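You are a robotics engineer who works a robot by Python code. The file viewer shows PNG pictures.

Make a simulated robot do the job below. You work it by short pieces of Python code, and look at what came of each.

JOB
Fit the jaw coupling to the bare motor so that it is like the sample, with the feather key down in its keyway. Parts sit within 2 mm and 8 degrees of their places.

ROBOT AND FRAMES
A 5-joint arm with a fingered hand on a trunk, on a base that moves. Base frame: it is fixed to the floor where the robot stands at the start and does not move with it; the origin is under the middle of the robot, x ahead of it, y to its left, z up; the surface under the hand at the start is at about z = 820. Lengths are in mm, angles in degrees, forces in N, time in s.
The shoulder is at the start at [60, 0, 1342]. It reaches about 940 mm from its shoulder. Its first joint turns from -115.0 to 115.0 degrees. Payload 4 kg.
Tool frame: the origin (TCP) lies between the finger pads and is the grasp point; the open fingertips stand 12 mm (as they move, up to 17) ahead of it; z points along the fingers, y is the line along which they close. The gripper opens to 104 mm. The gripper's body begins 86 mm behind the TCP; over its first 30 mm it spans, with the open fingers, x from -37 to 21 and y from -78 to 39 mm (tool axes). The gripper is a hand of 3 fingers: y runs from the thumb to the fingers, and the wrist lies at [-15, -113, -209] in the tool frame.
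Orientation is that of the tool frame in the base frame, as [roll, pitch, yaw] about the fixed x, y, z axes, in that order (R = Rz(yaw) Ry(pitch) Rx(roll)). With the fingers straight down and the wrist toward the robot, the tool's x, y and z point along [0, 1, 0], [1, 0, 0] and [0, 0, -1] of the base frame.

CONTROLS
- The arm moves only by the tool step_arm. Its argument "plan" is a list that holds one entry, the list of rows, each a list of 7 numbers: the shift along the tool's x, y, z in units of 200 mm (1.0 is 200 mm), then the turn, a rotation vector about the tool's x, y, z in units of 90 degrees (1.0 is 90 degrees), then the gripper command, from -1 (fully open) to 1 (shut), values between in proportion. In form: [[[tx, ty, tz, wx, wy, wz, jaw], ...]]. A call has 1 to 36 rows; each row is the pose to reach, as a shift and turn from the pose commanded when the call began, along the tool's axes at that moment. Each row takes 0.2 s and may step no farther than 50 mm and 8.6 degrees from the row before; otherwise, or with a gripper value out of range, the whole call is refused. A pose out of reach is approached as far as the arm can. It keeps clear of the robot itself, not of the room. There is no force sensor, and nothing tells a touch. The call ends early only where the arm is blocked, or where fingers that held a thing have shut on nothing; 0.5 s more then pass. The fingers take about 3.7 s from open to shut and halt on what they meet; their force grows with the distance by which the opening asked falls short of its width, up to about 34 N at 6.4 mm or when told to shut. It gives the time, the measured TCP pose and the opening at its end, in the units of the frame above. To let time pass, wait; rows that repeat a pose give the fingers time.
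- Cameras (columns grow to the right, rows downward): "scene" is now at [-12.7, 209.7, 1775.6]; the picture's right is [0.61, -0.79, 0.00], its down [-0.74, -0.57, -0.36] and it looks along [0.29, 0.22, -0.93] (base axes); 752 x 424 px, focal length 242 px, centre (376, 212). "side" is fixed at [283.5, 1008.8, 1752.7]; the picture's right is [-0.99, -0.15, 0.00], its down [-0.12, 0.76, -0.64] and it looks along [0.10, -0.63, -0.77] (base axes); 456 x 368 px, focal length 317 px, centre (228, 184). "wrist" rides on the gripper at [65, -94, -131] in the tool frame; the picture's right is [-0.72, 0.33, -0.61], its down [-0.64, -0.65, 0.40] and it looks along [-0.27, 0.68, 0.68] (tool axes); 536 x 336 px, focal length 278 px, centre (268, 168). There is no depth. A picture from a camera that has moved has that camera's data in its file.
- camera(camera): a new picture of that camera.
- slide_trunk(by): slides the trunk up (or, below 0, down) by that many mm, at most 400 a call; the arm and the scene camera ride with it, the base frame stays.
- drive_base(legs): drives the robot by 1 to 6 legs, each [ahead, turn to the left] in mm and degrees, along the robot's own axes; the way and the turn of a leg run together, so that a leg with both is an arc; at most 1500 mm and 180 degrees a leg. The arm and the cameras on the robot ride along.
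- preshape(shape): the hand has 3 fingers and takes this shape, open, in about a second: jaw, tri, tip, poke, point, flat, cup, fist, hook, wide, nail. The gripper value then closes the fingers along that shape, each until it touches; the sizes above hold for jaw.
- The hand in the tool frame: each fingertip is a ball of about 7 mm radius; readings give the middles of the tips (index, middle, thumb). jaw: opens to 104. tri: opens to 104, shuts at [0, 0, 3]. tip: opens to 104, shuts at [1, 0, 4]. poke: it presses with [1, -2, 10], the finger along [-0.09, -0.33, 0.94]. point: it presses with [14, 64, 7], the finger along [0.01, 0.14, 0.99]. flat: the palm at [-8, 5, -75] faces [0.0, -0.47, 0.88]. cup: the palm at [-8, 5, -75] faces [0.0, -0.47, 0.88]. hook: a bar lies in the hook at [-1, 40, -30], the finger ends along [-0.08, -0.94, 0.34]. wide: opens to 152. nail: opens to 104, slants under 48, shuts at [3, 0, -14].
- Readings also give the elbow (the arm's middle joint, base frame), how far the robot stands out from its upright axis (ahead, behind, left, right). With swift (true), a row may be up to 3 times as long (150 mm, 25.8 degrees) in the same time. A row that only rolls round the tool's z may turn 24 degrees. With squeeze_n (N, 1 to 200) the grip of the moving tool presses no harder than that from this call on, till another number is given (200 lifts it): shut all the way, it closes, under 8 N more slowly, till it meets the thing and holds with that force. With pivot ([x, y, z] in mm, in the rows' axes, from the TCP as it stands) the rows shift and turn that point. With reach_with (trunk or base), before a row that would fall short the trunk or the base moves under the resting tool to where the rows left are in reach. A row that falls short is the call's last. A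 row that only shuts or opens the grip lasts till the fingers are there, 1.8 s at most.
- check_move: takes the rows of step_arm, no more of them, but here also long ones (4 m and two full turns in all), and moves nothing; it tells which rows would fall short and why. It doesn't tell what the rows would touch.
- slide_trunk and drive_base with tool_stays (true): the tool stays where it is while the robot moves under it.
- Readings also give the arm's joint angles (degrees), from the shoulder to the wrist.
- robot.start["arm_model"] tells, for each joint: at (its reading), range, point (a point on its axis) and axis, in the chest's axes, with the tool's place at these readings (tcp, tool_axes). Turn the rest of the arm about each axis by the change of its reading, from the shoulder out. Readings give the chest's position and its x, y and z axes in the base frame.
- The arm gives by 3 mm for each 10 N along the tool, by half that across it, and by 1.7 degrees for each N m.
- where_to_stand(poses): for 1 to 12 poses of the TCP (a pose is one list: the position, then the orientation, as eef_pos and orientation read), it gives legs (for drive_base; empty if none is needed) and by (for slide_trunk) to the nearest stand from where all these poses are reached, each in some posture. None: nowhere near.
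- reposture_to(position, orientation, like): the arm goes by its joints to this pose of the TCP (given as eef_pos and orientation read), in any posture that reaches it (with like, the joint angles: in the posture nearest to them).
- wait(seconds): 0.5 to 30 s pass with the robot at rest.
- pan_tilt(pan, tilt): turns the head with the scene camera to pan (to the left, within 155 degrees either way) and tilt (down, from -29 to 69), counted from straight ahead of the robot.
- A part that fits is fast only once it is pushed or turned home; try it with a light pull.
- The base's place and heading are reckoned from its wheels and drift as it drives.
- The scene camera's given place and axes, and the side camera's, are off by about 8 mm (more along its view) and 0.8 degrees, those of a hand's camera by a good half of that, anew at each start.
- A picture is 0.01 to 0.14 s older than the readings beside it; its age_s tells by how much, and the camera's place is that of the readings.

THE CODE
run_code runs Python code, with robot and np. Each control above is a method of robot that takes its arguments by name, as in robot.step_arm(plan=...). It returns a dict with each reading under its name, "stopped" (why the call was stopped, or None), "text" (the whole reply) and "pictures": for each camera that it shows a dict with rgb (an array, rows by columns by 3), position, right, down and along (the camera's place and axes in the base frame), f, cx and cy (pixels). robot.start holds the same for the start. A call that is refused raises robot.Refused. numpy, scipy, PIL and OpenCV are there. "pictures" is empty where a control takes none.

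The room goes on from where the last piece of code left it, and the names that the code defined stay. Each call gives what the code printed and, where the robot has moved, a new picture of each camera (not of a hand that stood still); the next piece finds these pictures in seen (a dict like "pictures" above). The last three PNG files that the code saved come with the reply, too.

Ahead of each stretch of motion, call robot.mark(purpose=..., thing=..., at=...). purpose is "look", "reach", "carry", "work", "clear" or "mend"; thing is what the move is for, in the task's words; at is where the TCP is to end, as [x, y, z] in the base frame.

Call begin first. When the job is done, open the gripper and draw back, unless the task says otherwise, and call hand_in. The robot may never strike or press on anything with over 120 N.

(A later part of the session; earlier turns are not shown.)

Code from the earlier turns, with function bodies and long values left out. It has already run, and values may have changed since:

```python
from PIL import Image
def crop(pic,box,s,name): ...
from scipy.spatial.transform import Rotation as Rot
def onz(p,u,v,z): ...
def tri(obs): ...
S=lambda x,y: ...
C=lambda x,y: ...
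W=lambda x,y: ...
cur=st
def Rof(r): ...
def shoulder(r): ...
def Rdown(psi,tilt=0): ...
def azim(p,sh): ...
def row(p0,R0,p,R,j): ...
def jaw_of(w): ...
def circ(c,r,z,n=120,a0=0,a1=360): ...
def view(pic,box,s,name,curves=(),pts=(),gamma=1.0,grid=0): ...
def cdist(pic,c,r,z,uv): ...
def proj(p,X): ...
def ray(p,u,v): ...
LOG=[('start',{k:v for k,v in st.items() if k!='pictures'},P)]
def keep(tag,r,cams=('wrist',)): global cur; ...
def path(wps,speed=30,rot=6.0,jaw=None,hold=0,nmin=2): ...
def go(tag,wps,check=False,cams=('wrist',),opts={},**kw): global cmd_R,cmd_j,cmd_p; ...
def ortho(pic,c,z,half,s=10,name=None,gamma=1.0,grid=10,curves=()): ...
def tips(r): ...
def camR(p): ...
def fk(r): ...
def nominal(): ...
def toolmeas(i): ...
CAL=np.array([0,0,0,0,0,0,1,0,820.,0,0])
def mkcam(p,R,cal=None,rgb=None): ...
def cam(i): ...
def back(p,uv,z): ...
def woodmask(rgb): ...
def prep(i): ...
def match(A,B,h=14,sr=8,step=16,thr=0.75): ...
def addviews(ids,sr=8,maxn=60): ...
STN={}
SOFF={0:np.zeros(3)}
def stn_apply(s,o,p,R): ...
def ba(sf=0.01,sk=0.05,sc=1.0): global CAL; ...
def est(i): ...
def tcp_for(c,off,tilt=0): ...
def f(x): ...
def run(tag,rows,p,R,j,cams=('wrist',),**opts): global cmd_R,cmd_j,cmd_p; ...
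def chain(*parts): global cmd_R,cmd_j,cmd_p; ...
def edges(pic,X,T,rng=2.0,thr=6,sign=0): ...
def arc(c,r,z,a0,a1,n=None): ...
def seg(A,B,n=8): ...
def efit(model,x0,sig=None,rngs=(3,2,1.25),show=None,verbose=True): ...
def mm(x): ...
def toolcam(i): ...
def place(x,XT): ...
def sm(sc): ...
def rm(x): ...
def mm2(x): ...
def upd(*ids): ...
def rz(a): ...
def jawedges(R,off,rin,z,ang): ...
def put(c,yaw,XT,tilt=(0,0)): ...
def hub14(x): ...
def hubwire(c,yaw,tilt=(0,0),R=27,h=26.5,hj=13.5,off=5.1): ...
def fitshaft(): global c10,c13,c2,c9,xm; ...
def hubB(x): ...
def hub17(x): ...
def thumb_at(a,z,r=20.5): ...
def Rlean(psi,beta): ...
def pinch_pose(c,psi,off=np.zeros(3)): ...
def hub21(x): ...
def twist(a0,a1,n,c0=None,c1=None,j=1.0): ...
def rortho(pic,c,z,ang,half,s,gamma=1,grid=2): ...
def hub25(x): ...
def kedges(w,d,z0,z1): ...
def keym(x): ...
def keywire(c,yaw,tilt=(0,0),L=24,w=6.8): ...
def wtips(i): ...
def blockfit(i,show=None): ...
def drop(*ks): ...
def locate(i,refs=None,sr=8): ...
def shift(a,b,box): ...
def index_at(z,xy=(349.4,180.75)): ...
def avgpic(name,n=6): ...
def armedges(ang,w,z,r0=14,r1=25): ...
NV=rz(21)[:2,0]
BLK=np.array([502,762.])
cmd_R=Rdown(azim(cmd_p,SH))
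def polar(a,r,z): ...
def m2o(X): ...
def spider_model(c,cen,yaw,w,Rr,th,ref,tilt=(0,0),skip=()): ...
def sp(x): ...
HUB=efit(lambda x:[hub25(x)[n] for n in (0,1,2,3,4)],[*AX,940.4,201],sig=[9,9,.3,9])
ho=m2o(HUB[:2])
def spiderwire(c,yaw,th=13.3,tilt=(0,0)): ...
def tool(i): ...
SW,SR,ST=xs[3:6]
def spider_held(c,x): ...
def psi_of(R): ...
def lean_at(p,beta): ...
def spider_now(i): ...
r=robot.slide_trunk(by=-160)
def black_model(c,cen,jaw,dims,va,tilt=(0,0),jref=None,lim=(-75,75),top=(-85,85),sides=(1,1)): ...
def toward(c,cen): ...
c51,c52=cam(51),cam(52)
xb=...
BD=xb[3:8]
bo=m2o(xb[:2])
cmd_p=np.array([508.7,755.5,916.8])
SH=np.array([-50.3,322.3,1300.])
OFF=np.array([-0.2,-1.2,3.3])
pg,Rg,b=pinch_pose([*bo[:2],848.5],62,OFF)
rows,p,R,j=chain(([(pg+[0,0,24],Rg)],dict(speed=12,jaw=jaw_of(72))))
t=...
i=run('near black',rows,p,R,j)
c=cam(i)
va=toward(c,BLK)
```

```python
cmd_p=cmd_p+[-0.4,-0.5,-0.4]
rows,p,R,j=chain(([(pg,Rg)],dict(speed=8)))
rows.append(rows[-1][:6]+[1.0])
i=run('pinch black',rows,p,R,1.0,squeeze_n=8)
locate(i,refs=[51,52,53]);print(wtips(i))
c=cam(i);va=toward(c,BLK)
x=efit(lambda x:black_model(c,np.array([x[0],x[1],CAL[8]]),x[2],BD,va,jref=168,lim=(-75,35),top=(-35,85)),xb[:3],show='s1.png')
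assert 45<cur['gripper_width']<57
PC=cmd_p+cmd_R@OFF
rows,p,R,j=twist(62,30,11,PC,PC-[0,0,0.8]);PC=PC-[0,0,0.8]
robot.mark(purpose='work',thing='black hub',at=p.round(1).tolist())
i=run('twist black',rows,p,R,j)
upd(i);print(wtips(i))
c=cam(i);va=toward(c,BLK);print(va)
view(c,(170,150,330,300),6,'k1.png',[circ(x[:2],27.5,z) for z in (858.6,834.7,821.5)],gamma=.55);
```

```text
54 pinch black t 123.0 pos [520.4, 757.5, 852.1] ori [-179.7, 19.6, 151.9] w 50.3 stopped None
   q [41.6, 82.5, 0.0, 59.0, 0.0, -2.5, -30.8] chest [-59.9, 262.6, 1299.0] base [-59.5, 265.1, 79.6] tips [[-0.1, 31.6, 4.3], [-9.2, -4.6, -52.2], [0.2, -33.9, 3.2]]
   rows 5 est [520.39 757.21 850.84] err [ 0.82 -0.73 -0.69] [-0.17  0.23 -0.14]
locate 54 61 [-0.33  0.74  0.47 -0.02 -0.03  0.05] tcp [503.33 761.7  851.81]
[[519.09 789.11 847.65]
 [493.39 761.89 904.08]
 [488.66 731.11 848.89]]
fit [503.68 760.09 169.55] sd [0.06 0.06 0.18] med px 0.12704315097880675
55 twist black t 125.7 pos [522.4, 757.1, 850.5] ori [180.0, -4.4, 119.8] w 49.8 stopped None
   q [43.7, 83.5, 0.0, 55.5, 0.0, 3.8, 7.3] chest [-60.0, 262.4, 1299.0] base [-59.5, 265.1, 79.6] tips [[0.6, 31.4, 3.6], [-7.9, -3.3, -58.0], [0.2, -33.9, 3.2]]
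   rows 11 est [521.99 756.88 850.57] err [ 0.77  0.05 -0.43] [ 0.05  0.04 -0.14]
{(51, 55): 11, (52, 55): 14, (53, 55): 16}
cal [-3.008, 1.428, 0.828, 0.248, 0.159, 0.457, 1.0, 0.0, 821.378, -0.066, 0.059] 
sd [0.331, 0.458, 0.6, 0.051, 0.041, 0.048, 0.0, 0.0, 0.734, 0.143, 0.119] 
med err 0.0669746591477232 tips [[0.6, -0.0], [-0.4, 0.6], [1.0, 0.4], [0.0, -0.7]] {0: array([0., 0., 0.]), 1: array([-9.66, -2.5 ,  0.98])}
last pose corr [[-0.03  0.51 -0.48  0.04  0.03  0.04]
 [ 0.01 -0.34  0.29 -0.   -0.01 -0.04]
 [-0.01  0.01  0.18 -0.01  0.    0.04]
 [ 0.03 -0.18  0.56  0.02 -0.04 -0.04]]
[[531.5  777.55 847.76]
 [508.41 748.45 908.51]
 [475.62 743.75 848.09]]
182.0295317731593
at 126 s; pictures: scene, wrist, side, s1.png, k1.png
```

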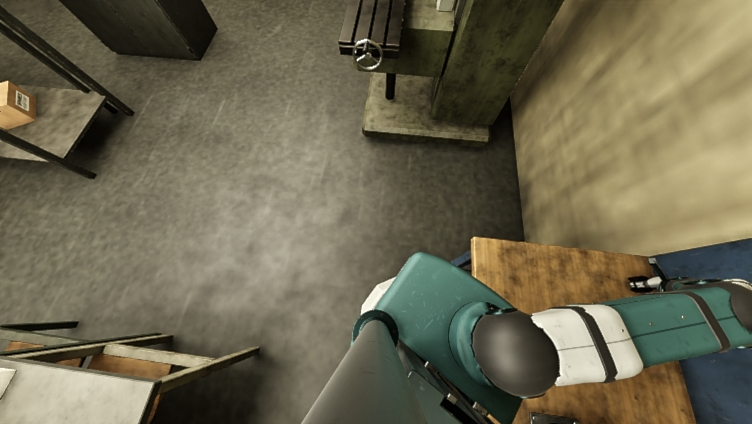

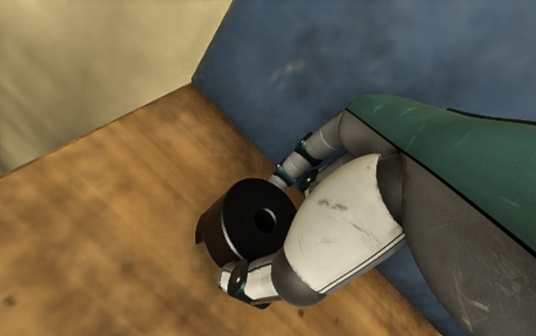

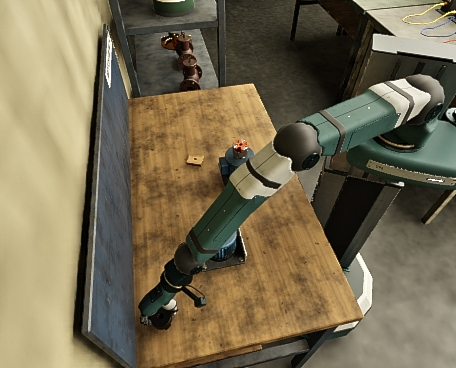

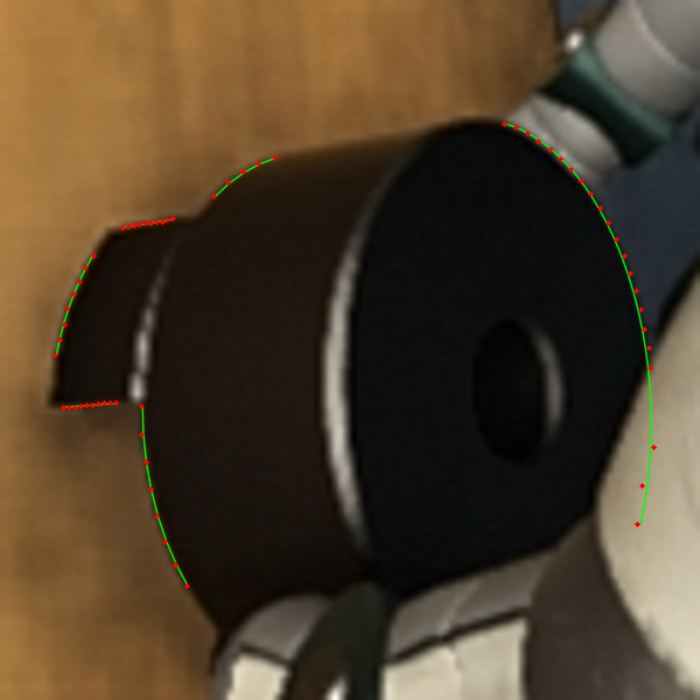

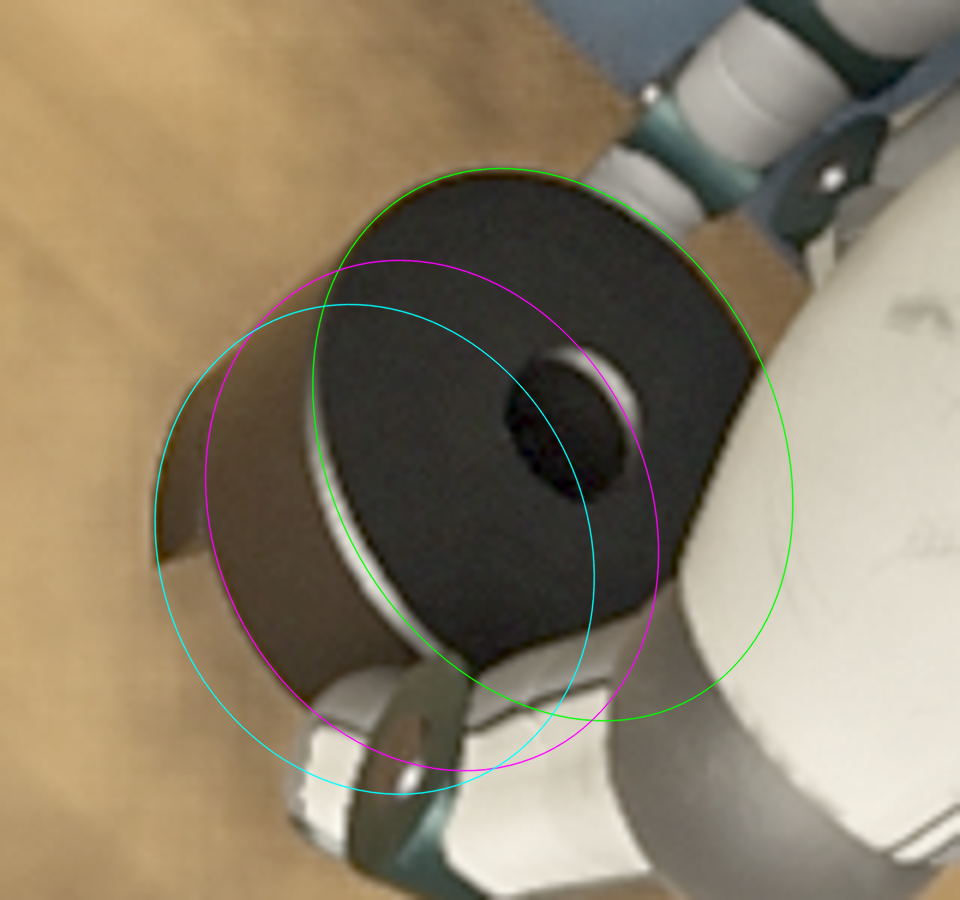

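```python
def black_held(c,x,va,jref):
    Rb,Rt,hj,ht,ha=BD;e=rz(x[3]+ha)@[Rb,0,0]
    L=[arc((0,0),Rt,ht,va+180-20,va+180+90),arc((0,0),Rb,0,jref-14,jref+15,10),arc((0,0),Rb,hj,jref+28,va+18,10),seg(e+[0,0,2],e+[0,0,9.5],10)]
    return [(c,*put(x[:3],0,a,x[4:6])) for a in L]
x55=efit(lambda x:black_held(c,x,va,138),[503.7,760,CAL[8],138,0,0],sig=[9,9,.1,9,.3,.3],rngs=(4,2,1.25),show='s1.png')
p_,R_=tool(55);BT=R_.T@(x55[:3]-p_);bj=x55[3]-psi_of(R_);print(BT,bj)
pf=HUB[3]-120-bj-SOFF[1][2];print('final pinch',pf,'lean',pinch_pose([*ho[:2],990],pf,BT)[2],'lean now',pinch_pose(PC,30,OFF)[2])
```

```text
fit [503.38 760.11 821.39 141.6    0.12  -0.01] sd [0.11 0.11 0.09 0.35 0.25 0.22] med px 0.10279351105889832
[-2.   -1.7  29.83] 110.80351877539961
final pinch -31.312700948758458 lean 7.4280217397831345 lean now 4.319387807871901
at 126 s; pictures: s1.png
```

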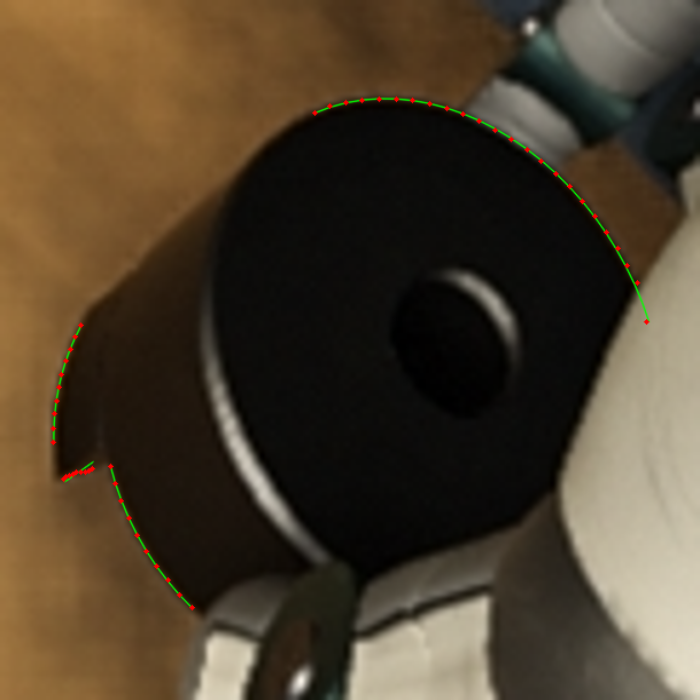

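```python
def black_held(c,x,va,jref):
    Rb,Rt,hj,ht,ha=BD;e=rz(x[3]+ha)@[Rb,0,0];u=rz(x[3]+30)@[-1,0,0]
    L=[arc((0,0),Rt,ht,va+180-15,va+180+90),arc((0,0),Rb,0,jref-14,jref+15,10),arc((0,0),Rb,hj,jref+28,va+18,10),seg(e+1.2*u,e+6*u,10)]
    return [(c,*put(x[:3],0,a,x[4:6])) for a in L]
def black_state(i,x0,show=None):
    global BT,bj
    c=cam(i);va=toward(c,x0)
    x=efit(lambda x:black_held(c,x,va,x0[3]),x0,sig=[9,9,.1,9,.3,.3],rngs=(3,2,1.25),show=show)
    p_,R_=tool(i);BT=R_.T@(x[:3]-p_);bj=x[3]-psi_of(R_);print(BT,bj)
    pf=HUB[3]-120-bj-SOFF[1][2];bf=pinch_pose([*ho[:2],990],pf,BT)[2]
    print('final pinch',pf,'lean',bf,'pinch here for that lean',psi_of(lean_at(cmd_p,bf)[1]));return x
x55=black_state(55,[503.4,760.1,CAL[8],140.5,0,0],'s1.png')
```

```text
fit [503.37 760.06 821.41 140.11   0.01   0.  ] sd [0.12 0.11 0.1  0.31 0.24 0.22] med px 0.022473981145512894
[-2.04 -1.73 29.81] 109.31400977209036
final pinch -29.823191945449206 lean 6.419604519641065 pinch here for that lean 27.11224267663449
at 126 s; pictures: s1.png
```

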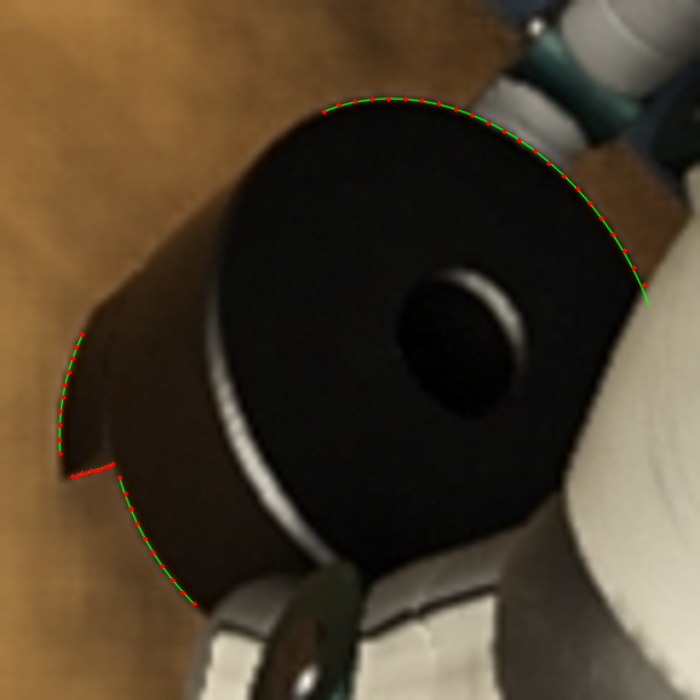

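```python
rows,p,R,j=twist(30,27.8,2)
i=run('twist black 2',rows,p,R,j);locate(i,refs=[51,52,53,55])
x56=black_state(i,[503.4,760.1,CAL[8],138,0,0])
robot.mark(purpose='carry',thing='black hub',at=[368,184,996.5])
rows,p,R,j=chain(([(cmd_p+[-2,-1,28],cmd_R)],dict(speed=8)))
rows=[[0,0,0,0,0,0,1.0]]*2+rows
i=run('lift black',rows,p,R,j,squeeze_n=20);p_,R_=locate(i,refs=[51,52,53,55])
def black_now(i,show=None):
    c=cam(i);p_,R_=tool(i);x0=np.r_[p_+R_@BT,psi_of(R_)+bj,0,0];va=toward(c,x0)
    return efit(lambda x:black_held(c,x,va,x0[3]),x0,sig=[9,9,.5,9,3,3],rngs=(3,2,1.25),show=show)
print(p_+R_@BT,psi_of(R_)+bj);x57=black_now(i,'s1.png')
```

```text
56 twist black 2 t 126.4 pos [522.6, 757.3, 850.5] ori [-179.9, -6.1, 117.6] w 49.8 stopped None
   q [43.9, 83.4, 0.0, 55.9, 0.0, 3.2, 9.8] chest [-60.0, 262.4, 1299.0] base [-59.5, 265.0, 79.6] tips [[0.6, 31.4, 3.6], [-7.9, -3.3, -58.0], [0.2, -33.9, 3.2]]
   rows 2 est [522.6  756.73 850.98] err [ 1.31  0.02 -0.02] [ 0.08  0.08 -0.06]
locate 56 54 [-0.21 -0.29  0.23  0.    0.02 -0.08] tcp [505.09 760.68 851.38]
fit [503.38 760.19 821.37 137.91  -0.03   0.01] sd [0.11 0.1  0.09 0.3  0.23 0.22] med px 0.052164498124473976
[-2.76 -1.7  29.89] 109.27599721354792
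final pinch -29.785179386906773 lean 6.455989503603223 pinch here for that lean 27.0517881885257
57 lift black t 128.1 pos [519.6, 755.4, 878.4] ori [-179.9, -6.1, 117.6] w 45.9 stopped None
   q [43.8, 78.6, 0.0, 61.1, 0.0, 2.8, 9.9] chest [-59.6, 262.8, 1299.0] base [-59.5, 265.1, 79.6] tips [[0.6, 31.4, 3.6], [-7.9, -3.3, -58.0], [0.0, -33.4, 3.3]]
   rows 7 est [520.16 755.18 877.79] err [ 0.88 -0.53 -1.22] [ 0.05  0.05 -0.13]
locate 57 58 [-0.26  0.81  0.72 -0.03  0.06  0.  ] tcp [502.91 759.64 878.85]
[501.2  759.12 848.84] 137.92900281518217
fit [500.56 760.08 848.96 136.33   2.     1.68] sd [0.4  0.26 0.36 0.63 0.44 0.54] med px 0.06421352889415488
at 128 s; pictures: scene, wrist, side, s1.png
```

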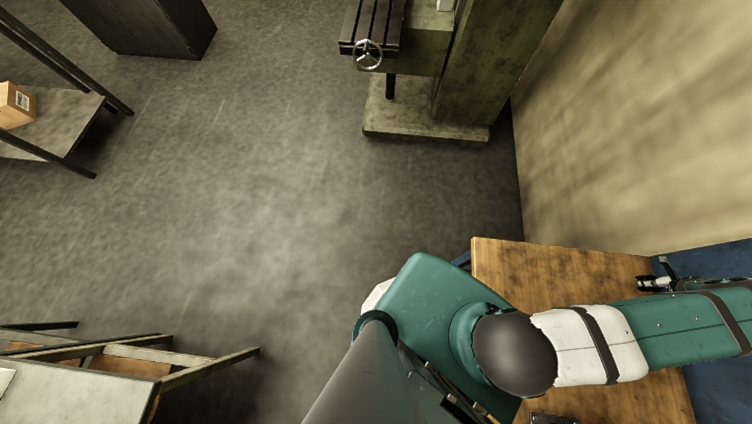

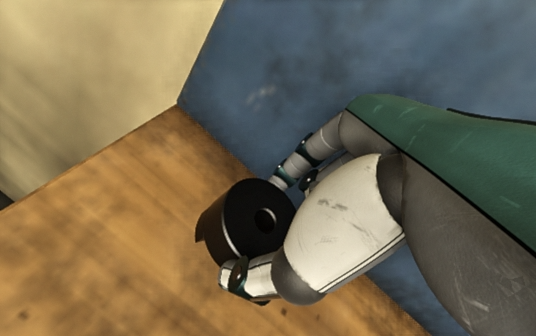

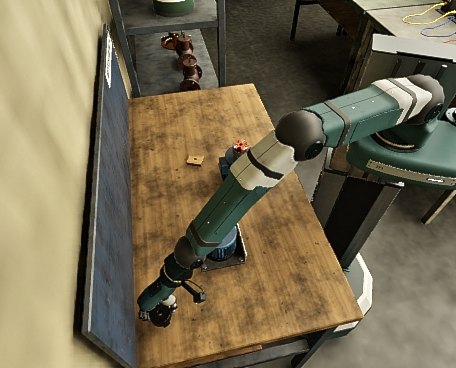

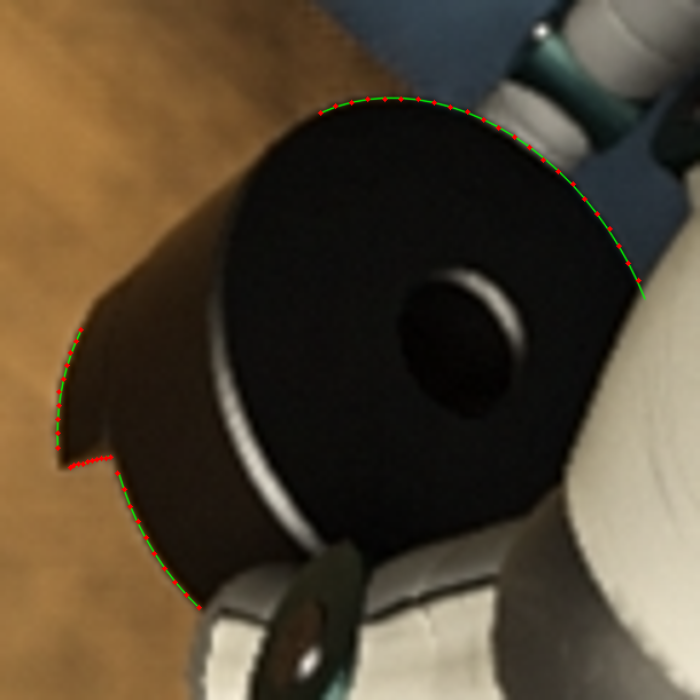

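```python
p_,R_=tool(57);BT=R_.T@(x57[:3]-p_);bj=x57[3]-psi_of(R_)
pf=HUB[3]-120-bj-SOFF[1][2]+0.5
ph,Rh,b=pinch_pose([*ho[:2],994],pf,BT);print(pf,ph,b)
rows,p,R,j=chain(([lean_at([508,735,985],6),lean_at([480,630,1072],5.8),lean_at([440,450,1080],5.5),lean_at([385,240,1055],5.2),(ph,Rh)],dict(speed=30)))
t=robot.check_move(plan=[rows])['text'];print(len(rows),t)
assert 'every row is in reach' in t and len(rows)<=36
i=run('black over spider',rows,p,R,j)
p_,R_=locate(i);print(p_+R_@BT,psi_of(R_)+bj);x=black_now(i,'s1.png')
print(HUB[:2]-x[:2],HUB[3]-120-x[3])
view(cam(i),(160,150,330,300),6,'k1.png',spiderwire([*HUB[:2],966.4],HUB[3]-210),gamma=.7);
```

```text
-27.684174287027897 [ 367.74  181.8  1023.91] 4.945106236698798
30 every row is in reach
fingertips at the last pose, as now bent (base frame): [[395.0, 168.0, 1021.0], [359.0, 172.0, 1082.0], [339.0, 198.0, 1022.0]]
58 black over spider t 134.6 pos [369.4, 183.2, 1023.4] ori [-179.9, -5.0, 62.3] w 46.5 stopped None
   q [100.5, 31.7, 0.0, 135.7, 0.0, -24.7, 8.3] chest [-59.7, 262.3, 1299.0] base [-59.5, 265.1, 79.6] tips [[0.6, 31.4, 3.6], [-7.9, -3.3, -58.0], [-1.0, -33.3, 2.9]]
   rows 30 est [ 368.73  182.53 1024.03] err [1.   0.73 0.12] [0.08 0.06 0.01]
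locate 58 2130 [-0.95  0.12  0.33 -0.07  0.    0.03] tcp [ 360.71  184.45 1024.6 ]
[359.5  186.14 994.69] 81.01637334402393
fit [359.99 186.18 994.28  83.62   1.84  -0.88] sd [0.5  0.26 0.42 0.74 0.41 0.68] med px 0.1116792670542134
[-0.45 -1.97] -3.152682258834531
at 135 s; pictures: scene, wrist, side, s1.png, k1.png
```

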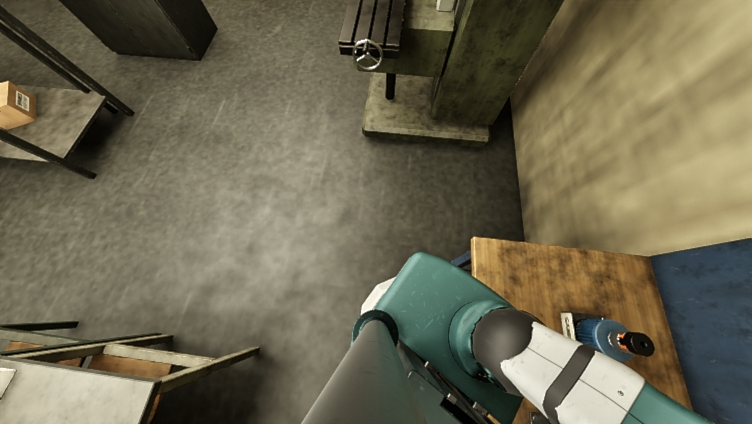

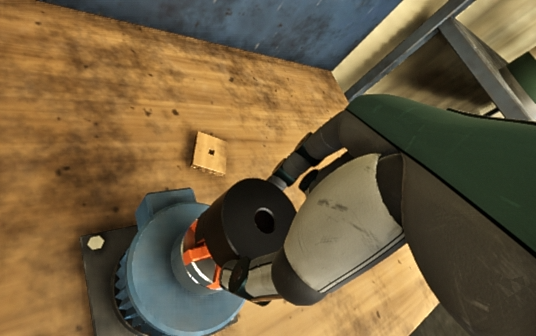

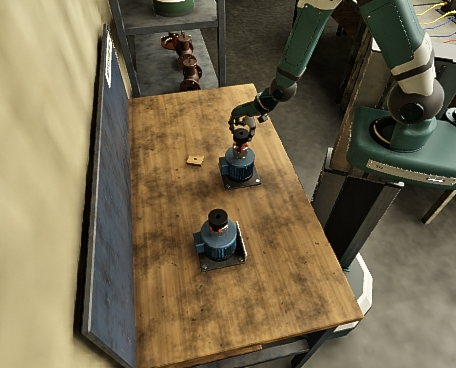

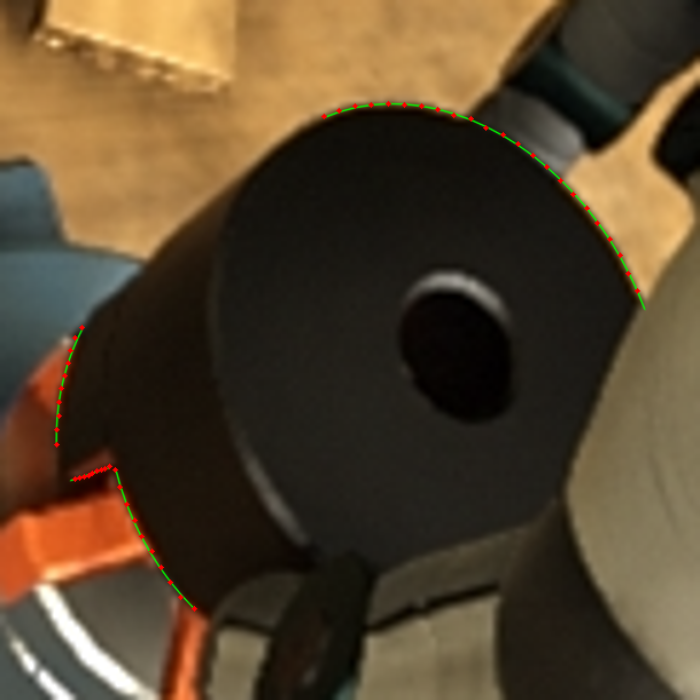

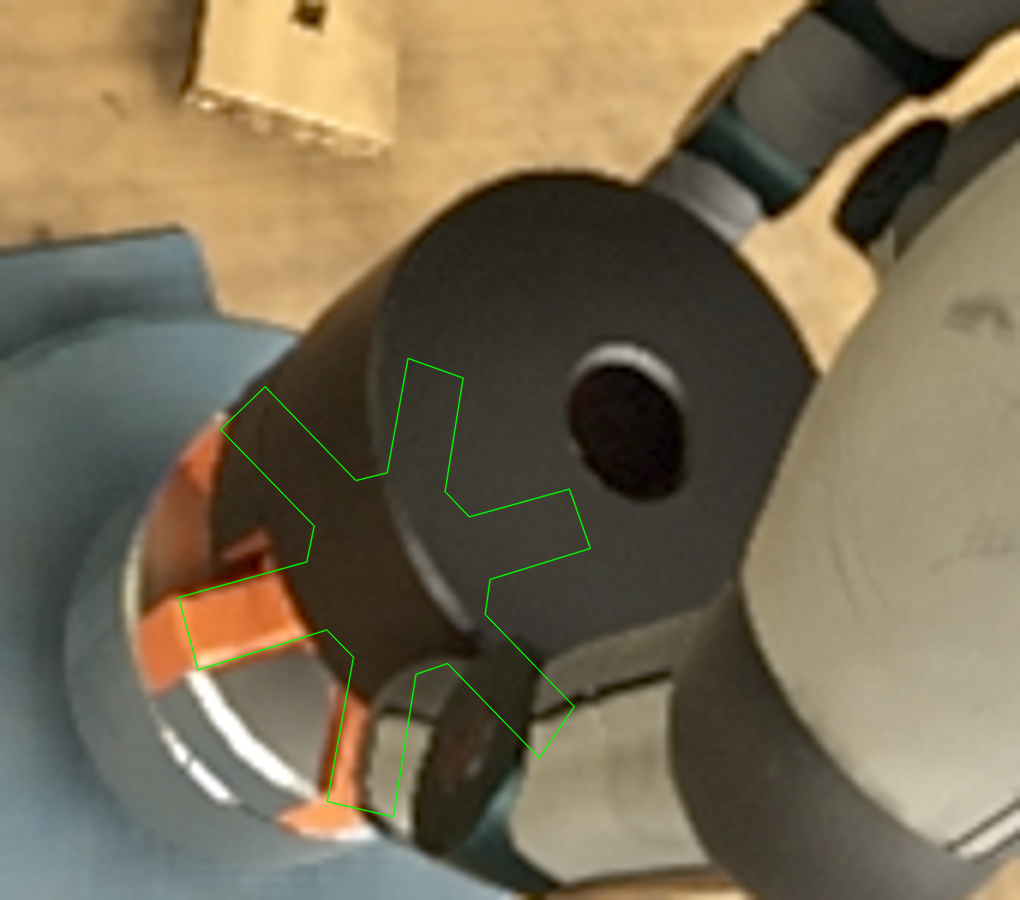

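```python
Image.fromarray(np.hstack([view(cam(k),(185,215,225,260),16,None,gamma=.45) for k in (57,58)])).save('k2.png')
c50=cam(50);ref=(np.array([*HUB[:2],966.4]),HUB[3]-210)
xsp=efit(lambda x:spider_model(c50,np.array([x[0],x[1],966.4]),x[2],SW,SR,ST,ref),[*HUB[:2],HUB[3]-210],rngs=(2,1.25))
TG=(xsp[:2]+HUB[:2])/2;TJ=(xsp[2]+90+HUB[3]-120)/2;print(TG,TJ)
d=(TG-x[:2]+[0.25,0])*0.85;pf=pf-2.0
cc=cmd_p+cmd_R@BT+[*d,983-994.5]
rows,p,R,j=chain(([pinch_pose(cc,pf,BT)[:2]],dict(speed=3.5)))
i=run('black near',rows,p,R,j)
p_,R_=locate(i);print(p_+R_@BT,psi_of(R_)+bj);x=black_now(i,'s1.png')
print(TG-x[:2],TJ-x[3])
view(cam(i),(180,205,240,280),13,'k1.png',spiderwire([*xsp[:2],966.4],xsp[2]),gamma=.5);
```

```text
fit [359.46 184.3   -9.83] sd [0.07 0.07 0.15] med px 0.23435409637085827
[359.5  184.25] 80.3217502520043
59 black near t 136.0 pos [368.4, 181.0, 1011.8] ori [-179.8, -6.3, 60.0] w 46.5 stopped None
   q [101.0, 34.2, 0.0, 135.2, 0.0, -26.8, 10.4] chest [-59.8, 262.3, 1299.0] base [-59.5, 265.1, 79.6] tips [[0.6, 31.4, 3.6], [-7.9, -3.3, -58.0], [0.3, -32.4, 3.3]]
   rows 5 est [ 367.66  179.8  1012.02] err [ 0.5   0.22 -0.36] [ 0.16  0.09 -0.21]
locate 59 2029 [ 0.09  0.44 -0.02 -0.05  0.01  0.12] tcp [ 360.33  182.04 1012.48]
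[359.48 184.37 982.6 ] 78.87905459034855
fit [359.96 185.   982.4   80.23   2.96  -1.4 ] sd [0.44 0.24 0.38 0.72 0.41 0.62] med px 0.08249312773270169
[-0.46 -0.74] 0.09592976247969887
at 136 s; pictures: scene, wrist, side, k2.png, s1.png, k1.png
```

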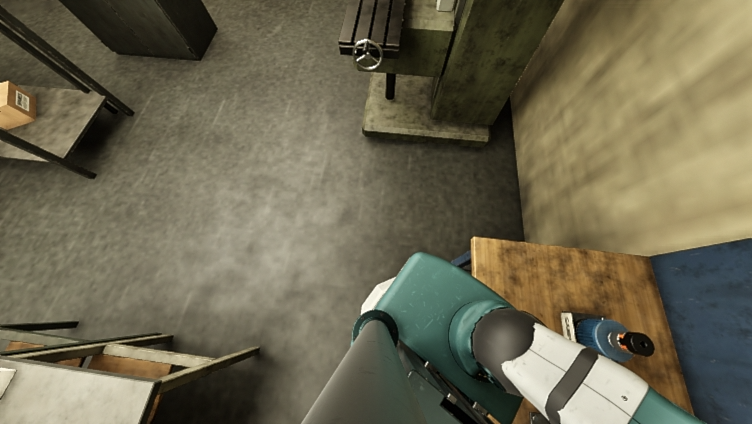

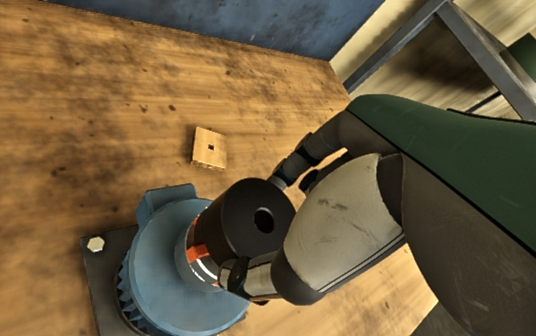

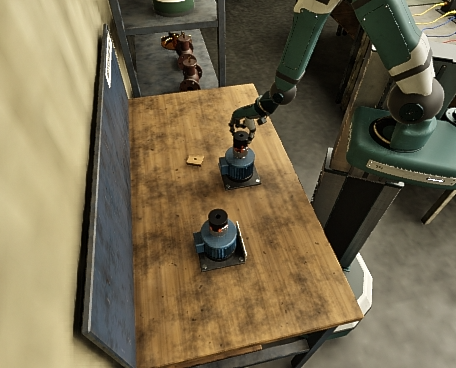

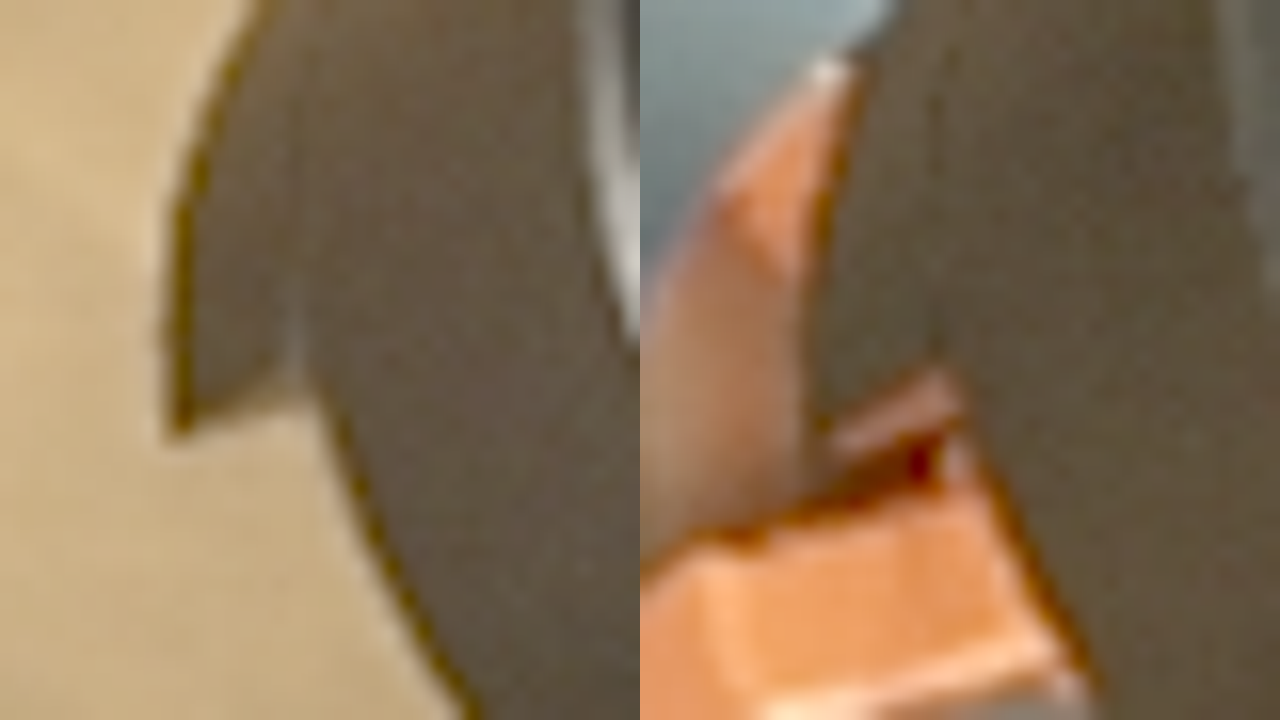

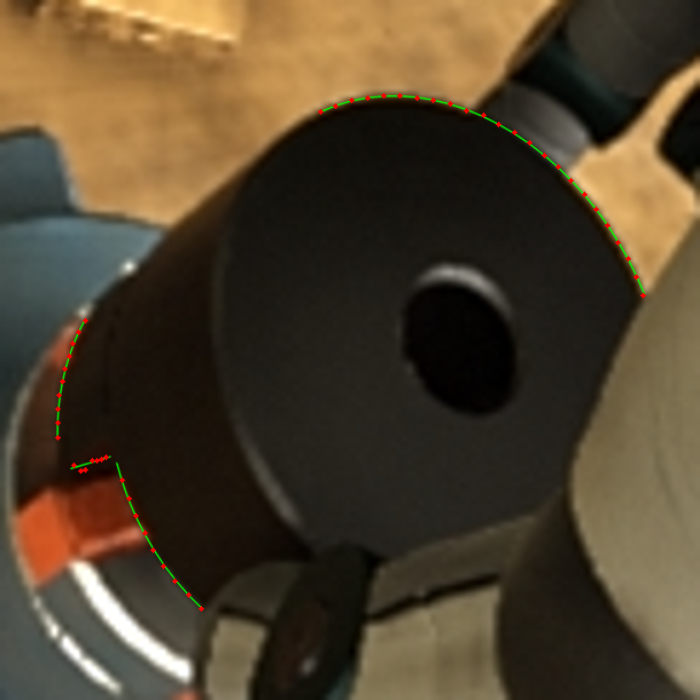

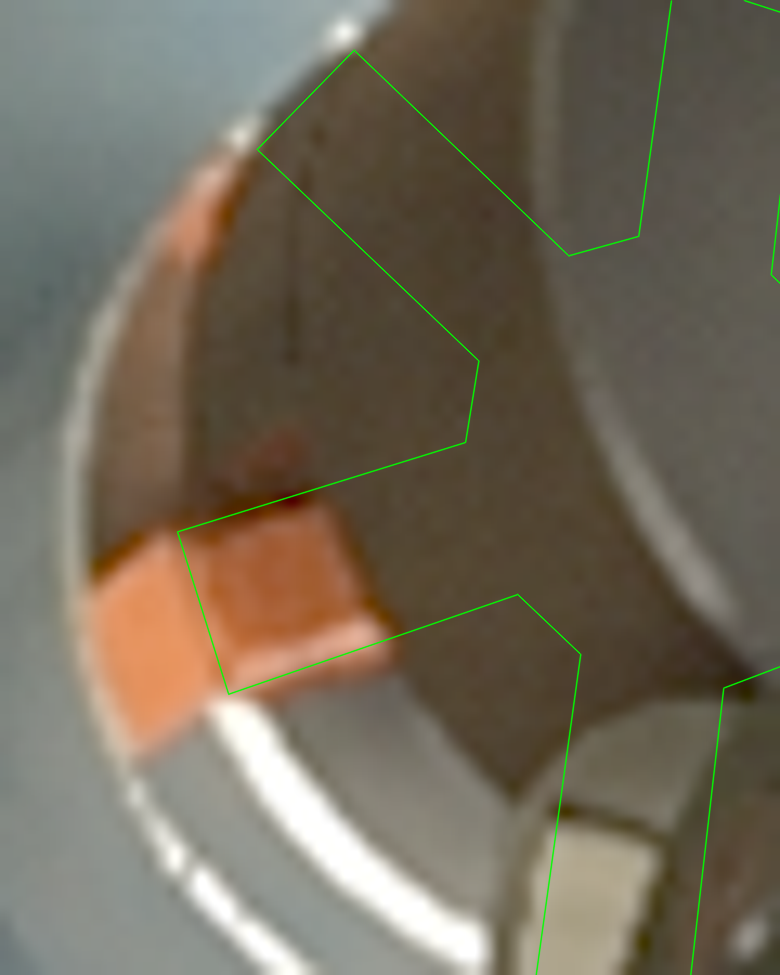

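```python
rows,p,R,j=chain(([(cmd_p+[-0.25,-0.5,-1.5],cmd_R),(cmd_p+[-0.2,-0.4,-7.5],cmd_R)],dict(speed=1.8)))
i=run('black enters',rows,p,R,j,squeeze_n=14)
p_,R_=locate(i);print(p_+R_@BT,psi_of(R_)+bj);x=black_now(i,'s1.png')
def topc(x): return x[:3]+Rot.from_rotvec([x[4],x[5],0],degrees=True).apply([0,0,BD[3]])
print(TG-x[:2],TJ-x[3],'top',topc(x))
view(cam(i),(180,205,240,280),13,'k1.png',gamma=.5);
```

```text
60 black enters t 137.4 pos [366.7, 180.3, 1004.9] ori [-179.8, -6.1, 60.3] w 46.7 stopped None
   q [101.1, 35.4, 0.0, 135.0, 0.0, -27.7, 10.1] chest [-59.7, 262.4, 1299.0] base [-59.5, 265.1, 79.6] tips [[0.6, 31.4, 3.6], [-7.9, -3.3, -58.0], [0.6, -33.8, 3.7]]
   rows 6 est [ 366.81  179.24 1004.78] err [-0.15  0.05 -0.11] [0.02 0.21 0.  ]
locate 60 2012 [-0.42  0.76  0.74 -0.02 -0.02 -0.01] tcp [ 359.16  181.68 1005.74]
[358.25 183.95 975.86] 78.96196102929177
fit [358.58 185.5  976.05  79.91   4.58  -2.23] sd [0.48 0.28 0.42 0.75 0.44 0.64] med px 0.09974792200565137
[ 0.92 -1.24] 0.41099955733731974 top [ 357.14  182.54 1012.98]
at 137 s; pictures: scene, wrist, side, s1.png, k1.png
```

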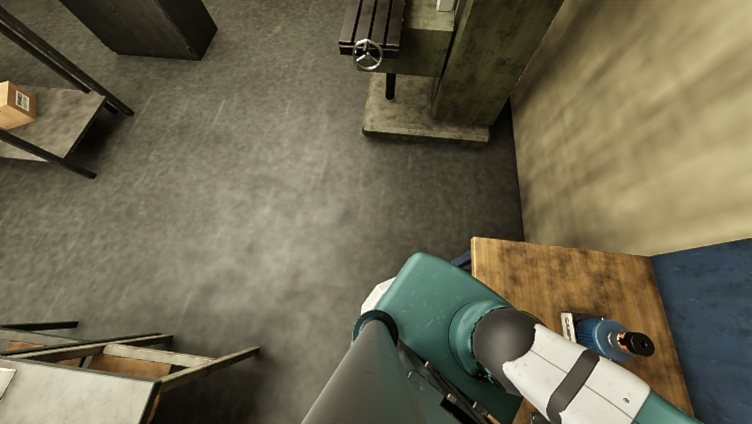

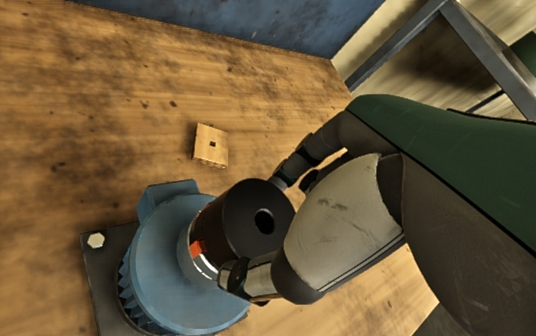

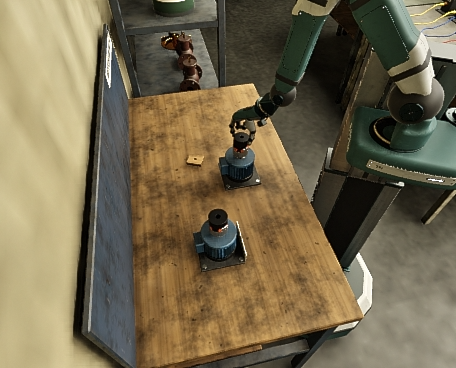

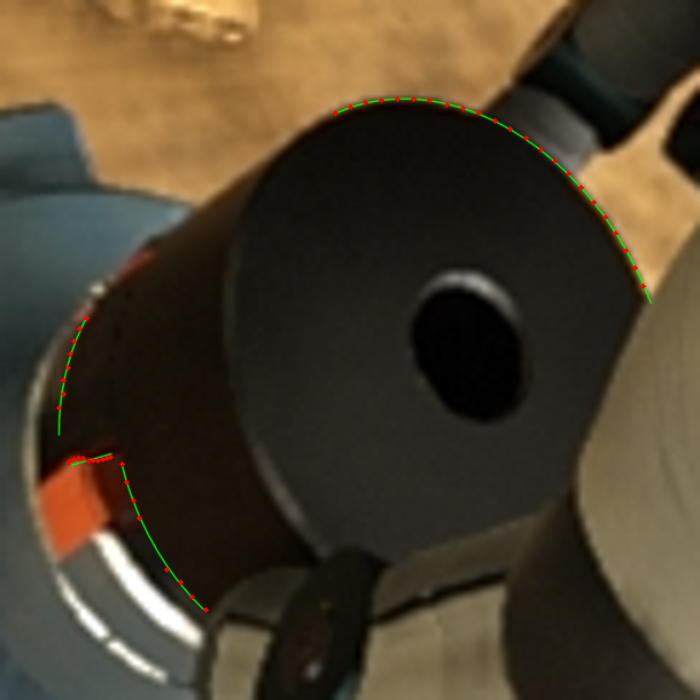

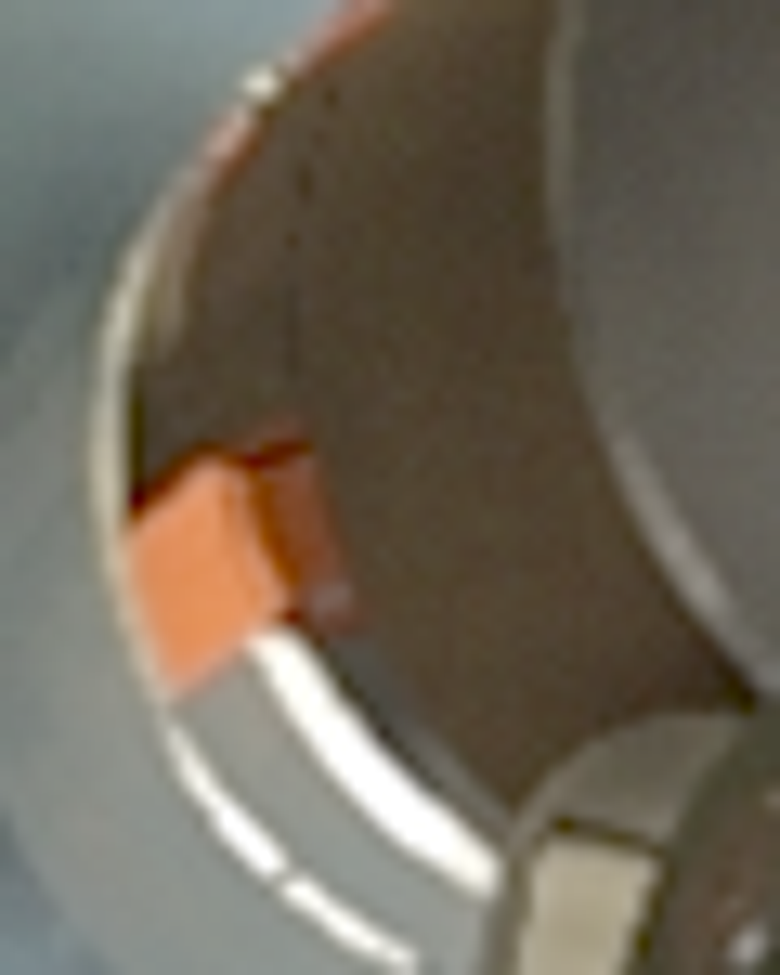

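```python
rows,p,R,j=chain(([(cmd_p+[1.6,0.8,-0.3],cmd_R),(cmd_p+[1.7,0.9,-3.5],cmd_R)],dict(speed=1.2)))
i=run('black centred',rows,p,R,j)
p_,R_=locate(i);print(p_+R_@BT,psi_of(R_)+bj);x=black_now(i,'s1.png')
print(TG-x[:2],TJ-x[3],'top',topc(x))
view(cam(i),(180,205,240,280),13,'k1.png',gamma=.5);
```

```text
61 black centred t 138.9 pos [369.4, 181.1, 1002.2] ori [-179.7, -6.2, 60.2] w 46.7 stopped None
   q [100.9, 36.1, 0.0, 134.6, 0.0, -27.9, 10.2] chest [-59.7, 262.4, 1299.0] base [-59.5, 265.1, 79.6] tips [[0.6, 31.4, 3.6], [-7.9, -3.3, -58.0], [0.6, -33.8, 3.7]]
   rows 6 est [ 368.62  180.3  1001.79] err [-0.04  0.21  0.4 ] [0.13 0.18 0.  ]
locate 61 2022 [-0.71 -0.01  0.08 -0.06  0.06  0.03] tcp [ 360.84  181.98 1002.31]
[359.91 184.28 972.43] 79.00466526013594
fit [360.69 186.15 973.38  83.1    1.49  -5.55] sd [0.73 0.34 0.5  1.14 0.65 1.04] med px 0.1626196662835133
[-1.19 -1.89] -2.7778209618993515 top [ 357.11  185.19 1010.27]
at 139 s; pictures: scene, wrist, side, s1.png, k1.png
```

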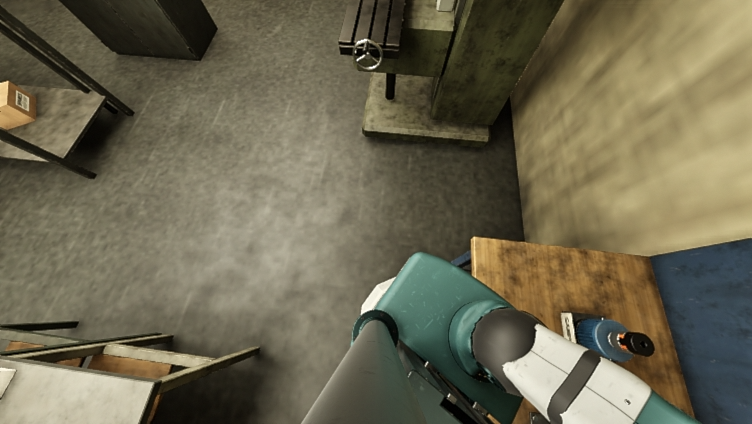

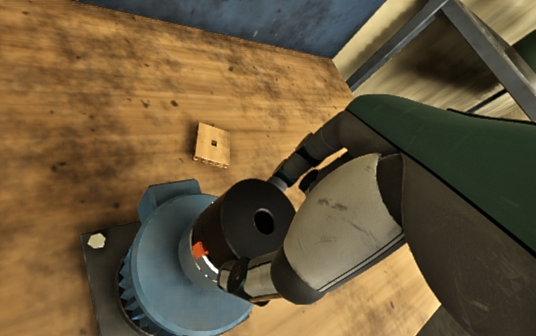

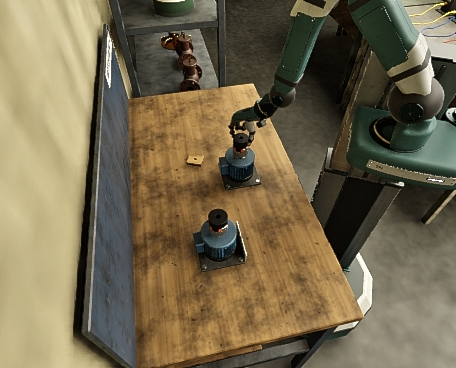

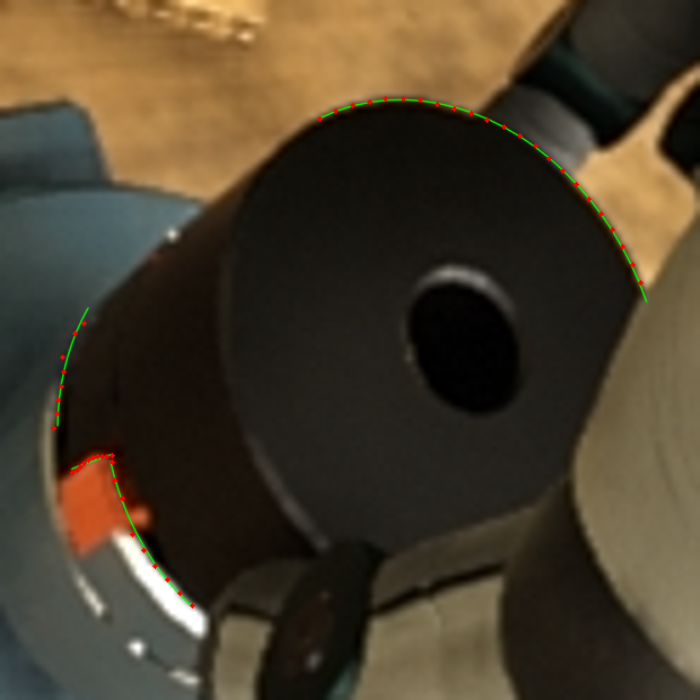

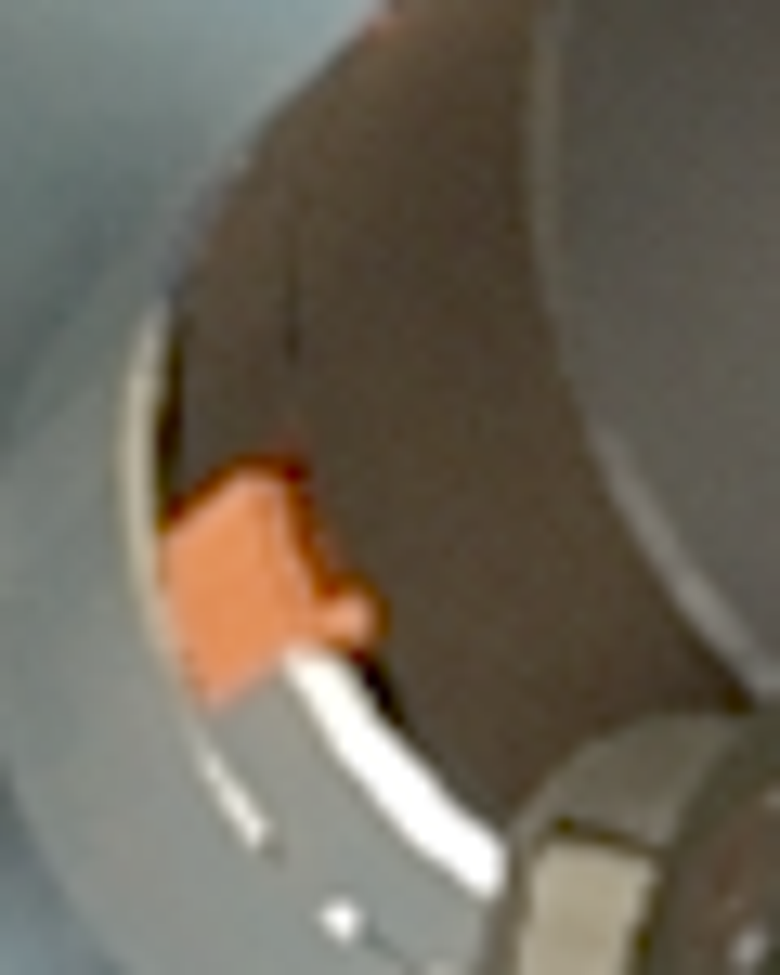

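```python
robot.mark(purpose='work',thing='black hub',at=(cmd_p+[0.3,0.6,-6]).round(1).tolist())
rows,p,R,j=chain(([(cmd_p+[0.3,0.6,-9],cmd_R)],dict(speed=2,hold=1)))
i=run('black home',rows,p,R,j,squeeze_n=18)
p_,R_=locate(i);print(p_+R_@BT)
c=cam(i);va=toward(c,TG)
xt=efit(lambda x:[(c,*arc(x[:2],BD[1],x[2],va+165,va+270))],[*TG,1003.5],sig=[1,1,3])
view(cam(i),(170,150,330,300),6,'k1.png',[circ(TG,27.6,1003.5),circ(TG,7.5,1003.5)],gamma=.55);
```

```text
62 black home t 140.4 pos [368.5, 180.7, 995.6] ori [-179.7, -6.2, 60.2] w 46.9 stopped None
   q [100.9, 37.3, 0.0, 134.1, 0.0, -28.7, 10.3] chest [-60.4, 262.5, 1299.1] base [-59.5, 265.1, 79.6] tips [[1.9, 29.6, 4.3], [-7.9, -3.3, -58.0], [0.6, -33.8, 3.7]]
   rows 7 est [368.57 180.22 996.2 ] err [-0.4  -0.46  3.81] [ 0.16  0.25 -0.04]
locate 62 1971 [ 0.3   0.04  0.21 -0.07 -0.12  0.05] tcp [361.38 182.09 996.79]
[360.5  184.41 966.91]
fit [ 359.81  184.16 1004.56] sd [0.58 0.61 0.85] med px 0.09346704435140508
at 140 s; pictures: scene, wrist, side, k1.png
```

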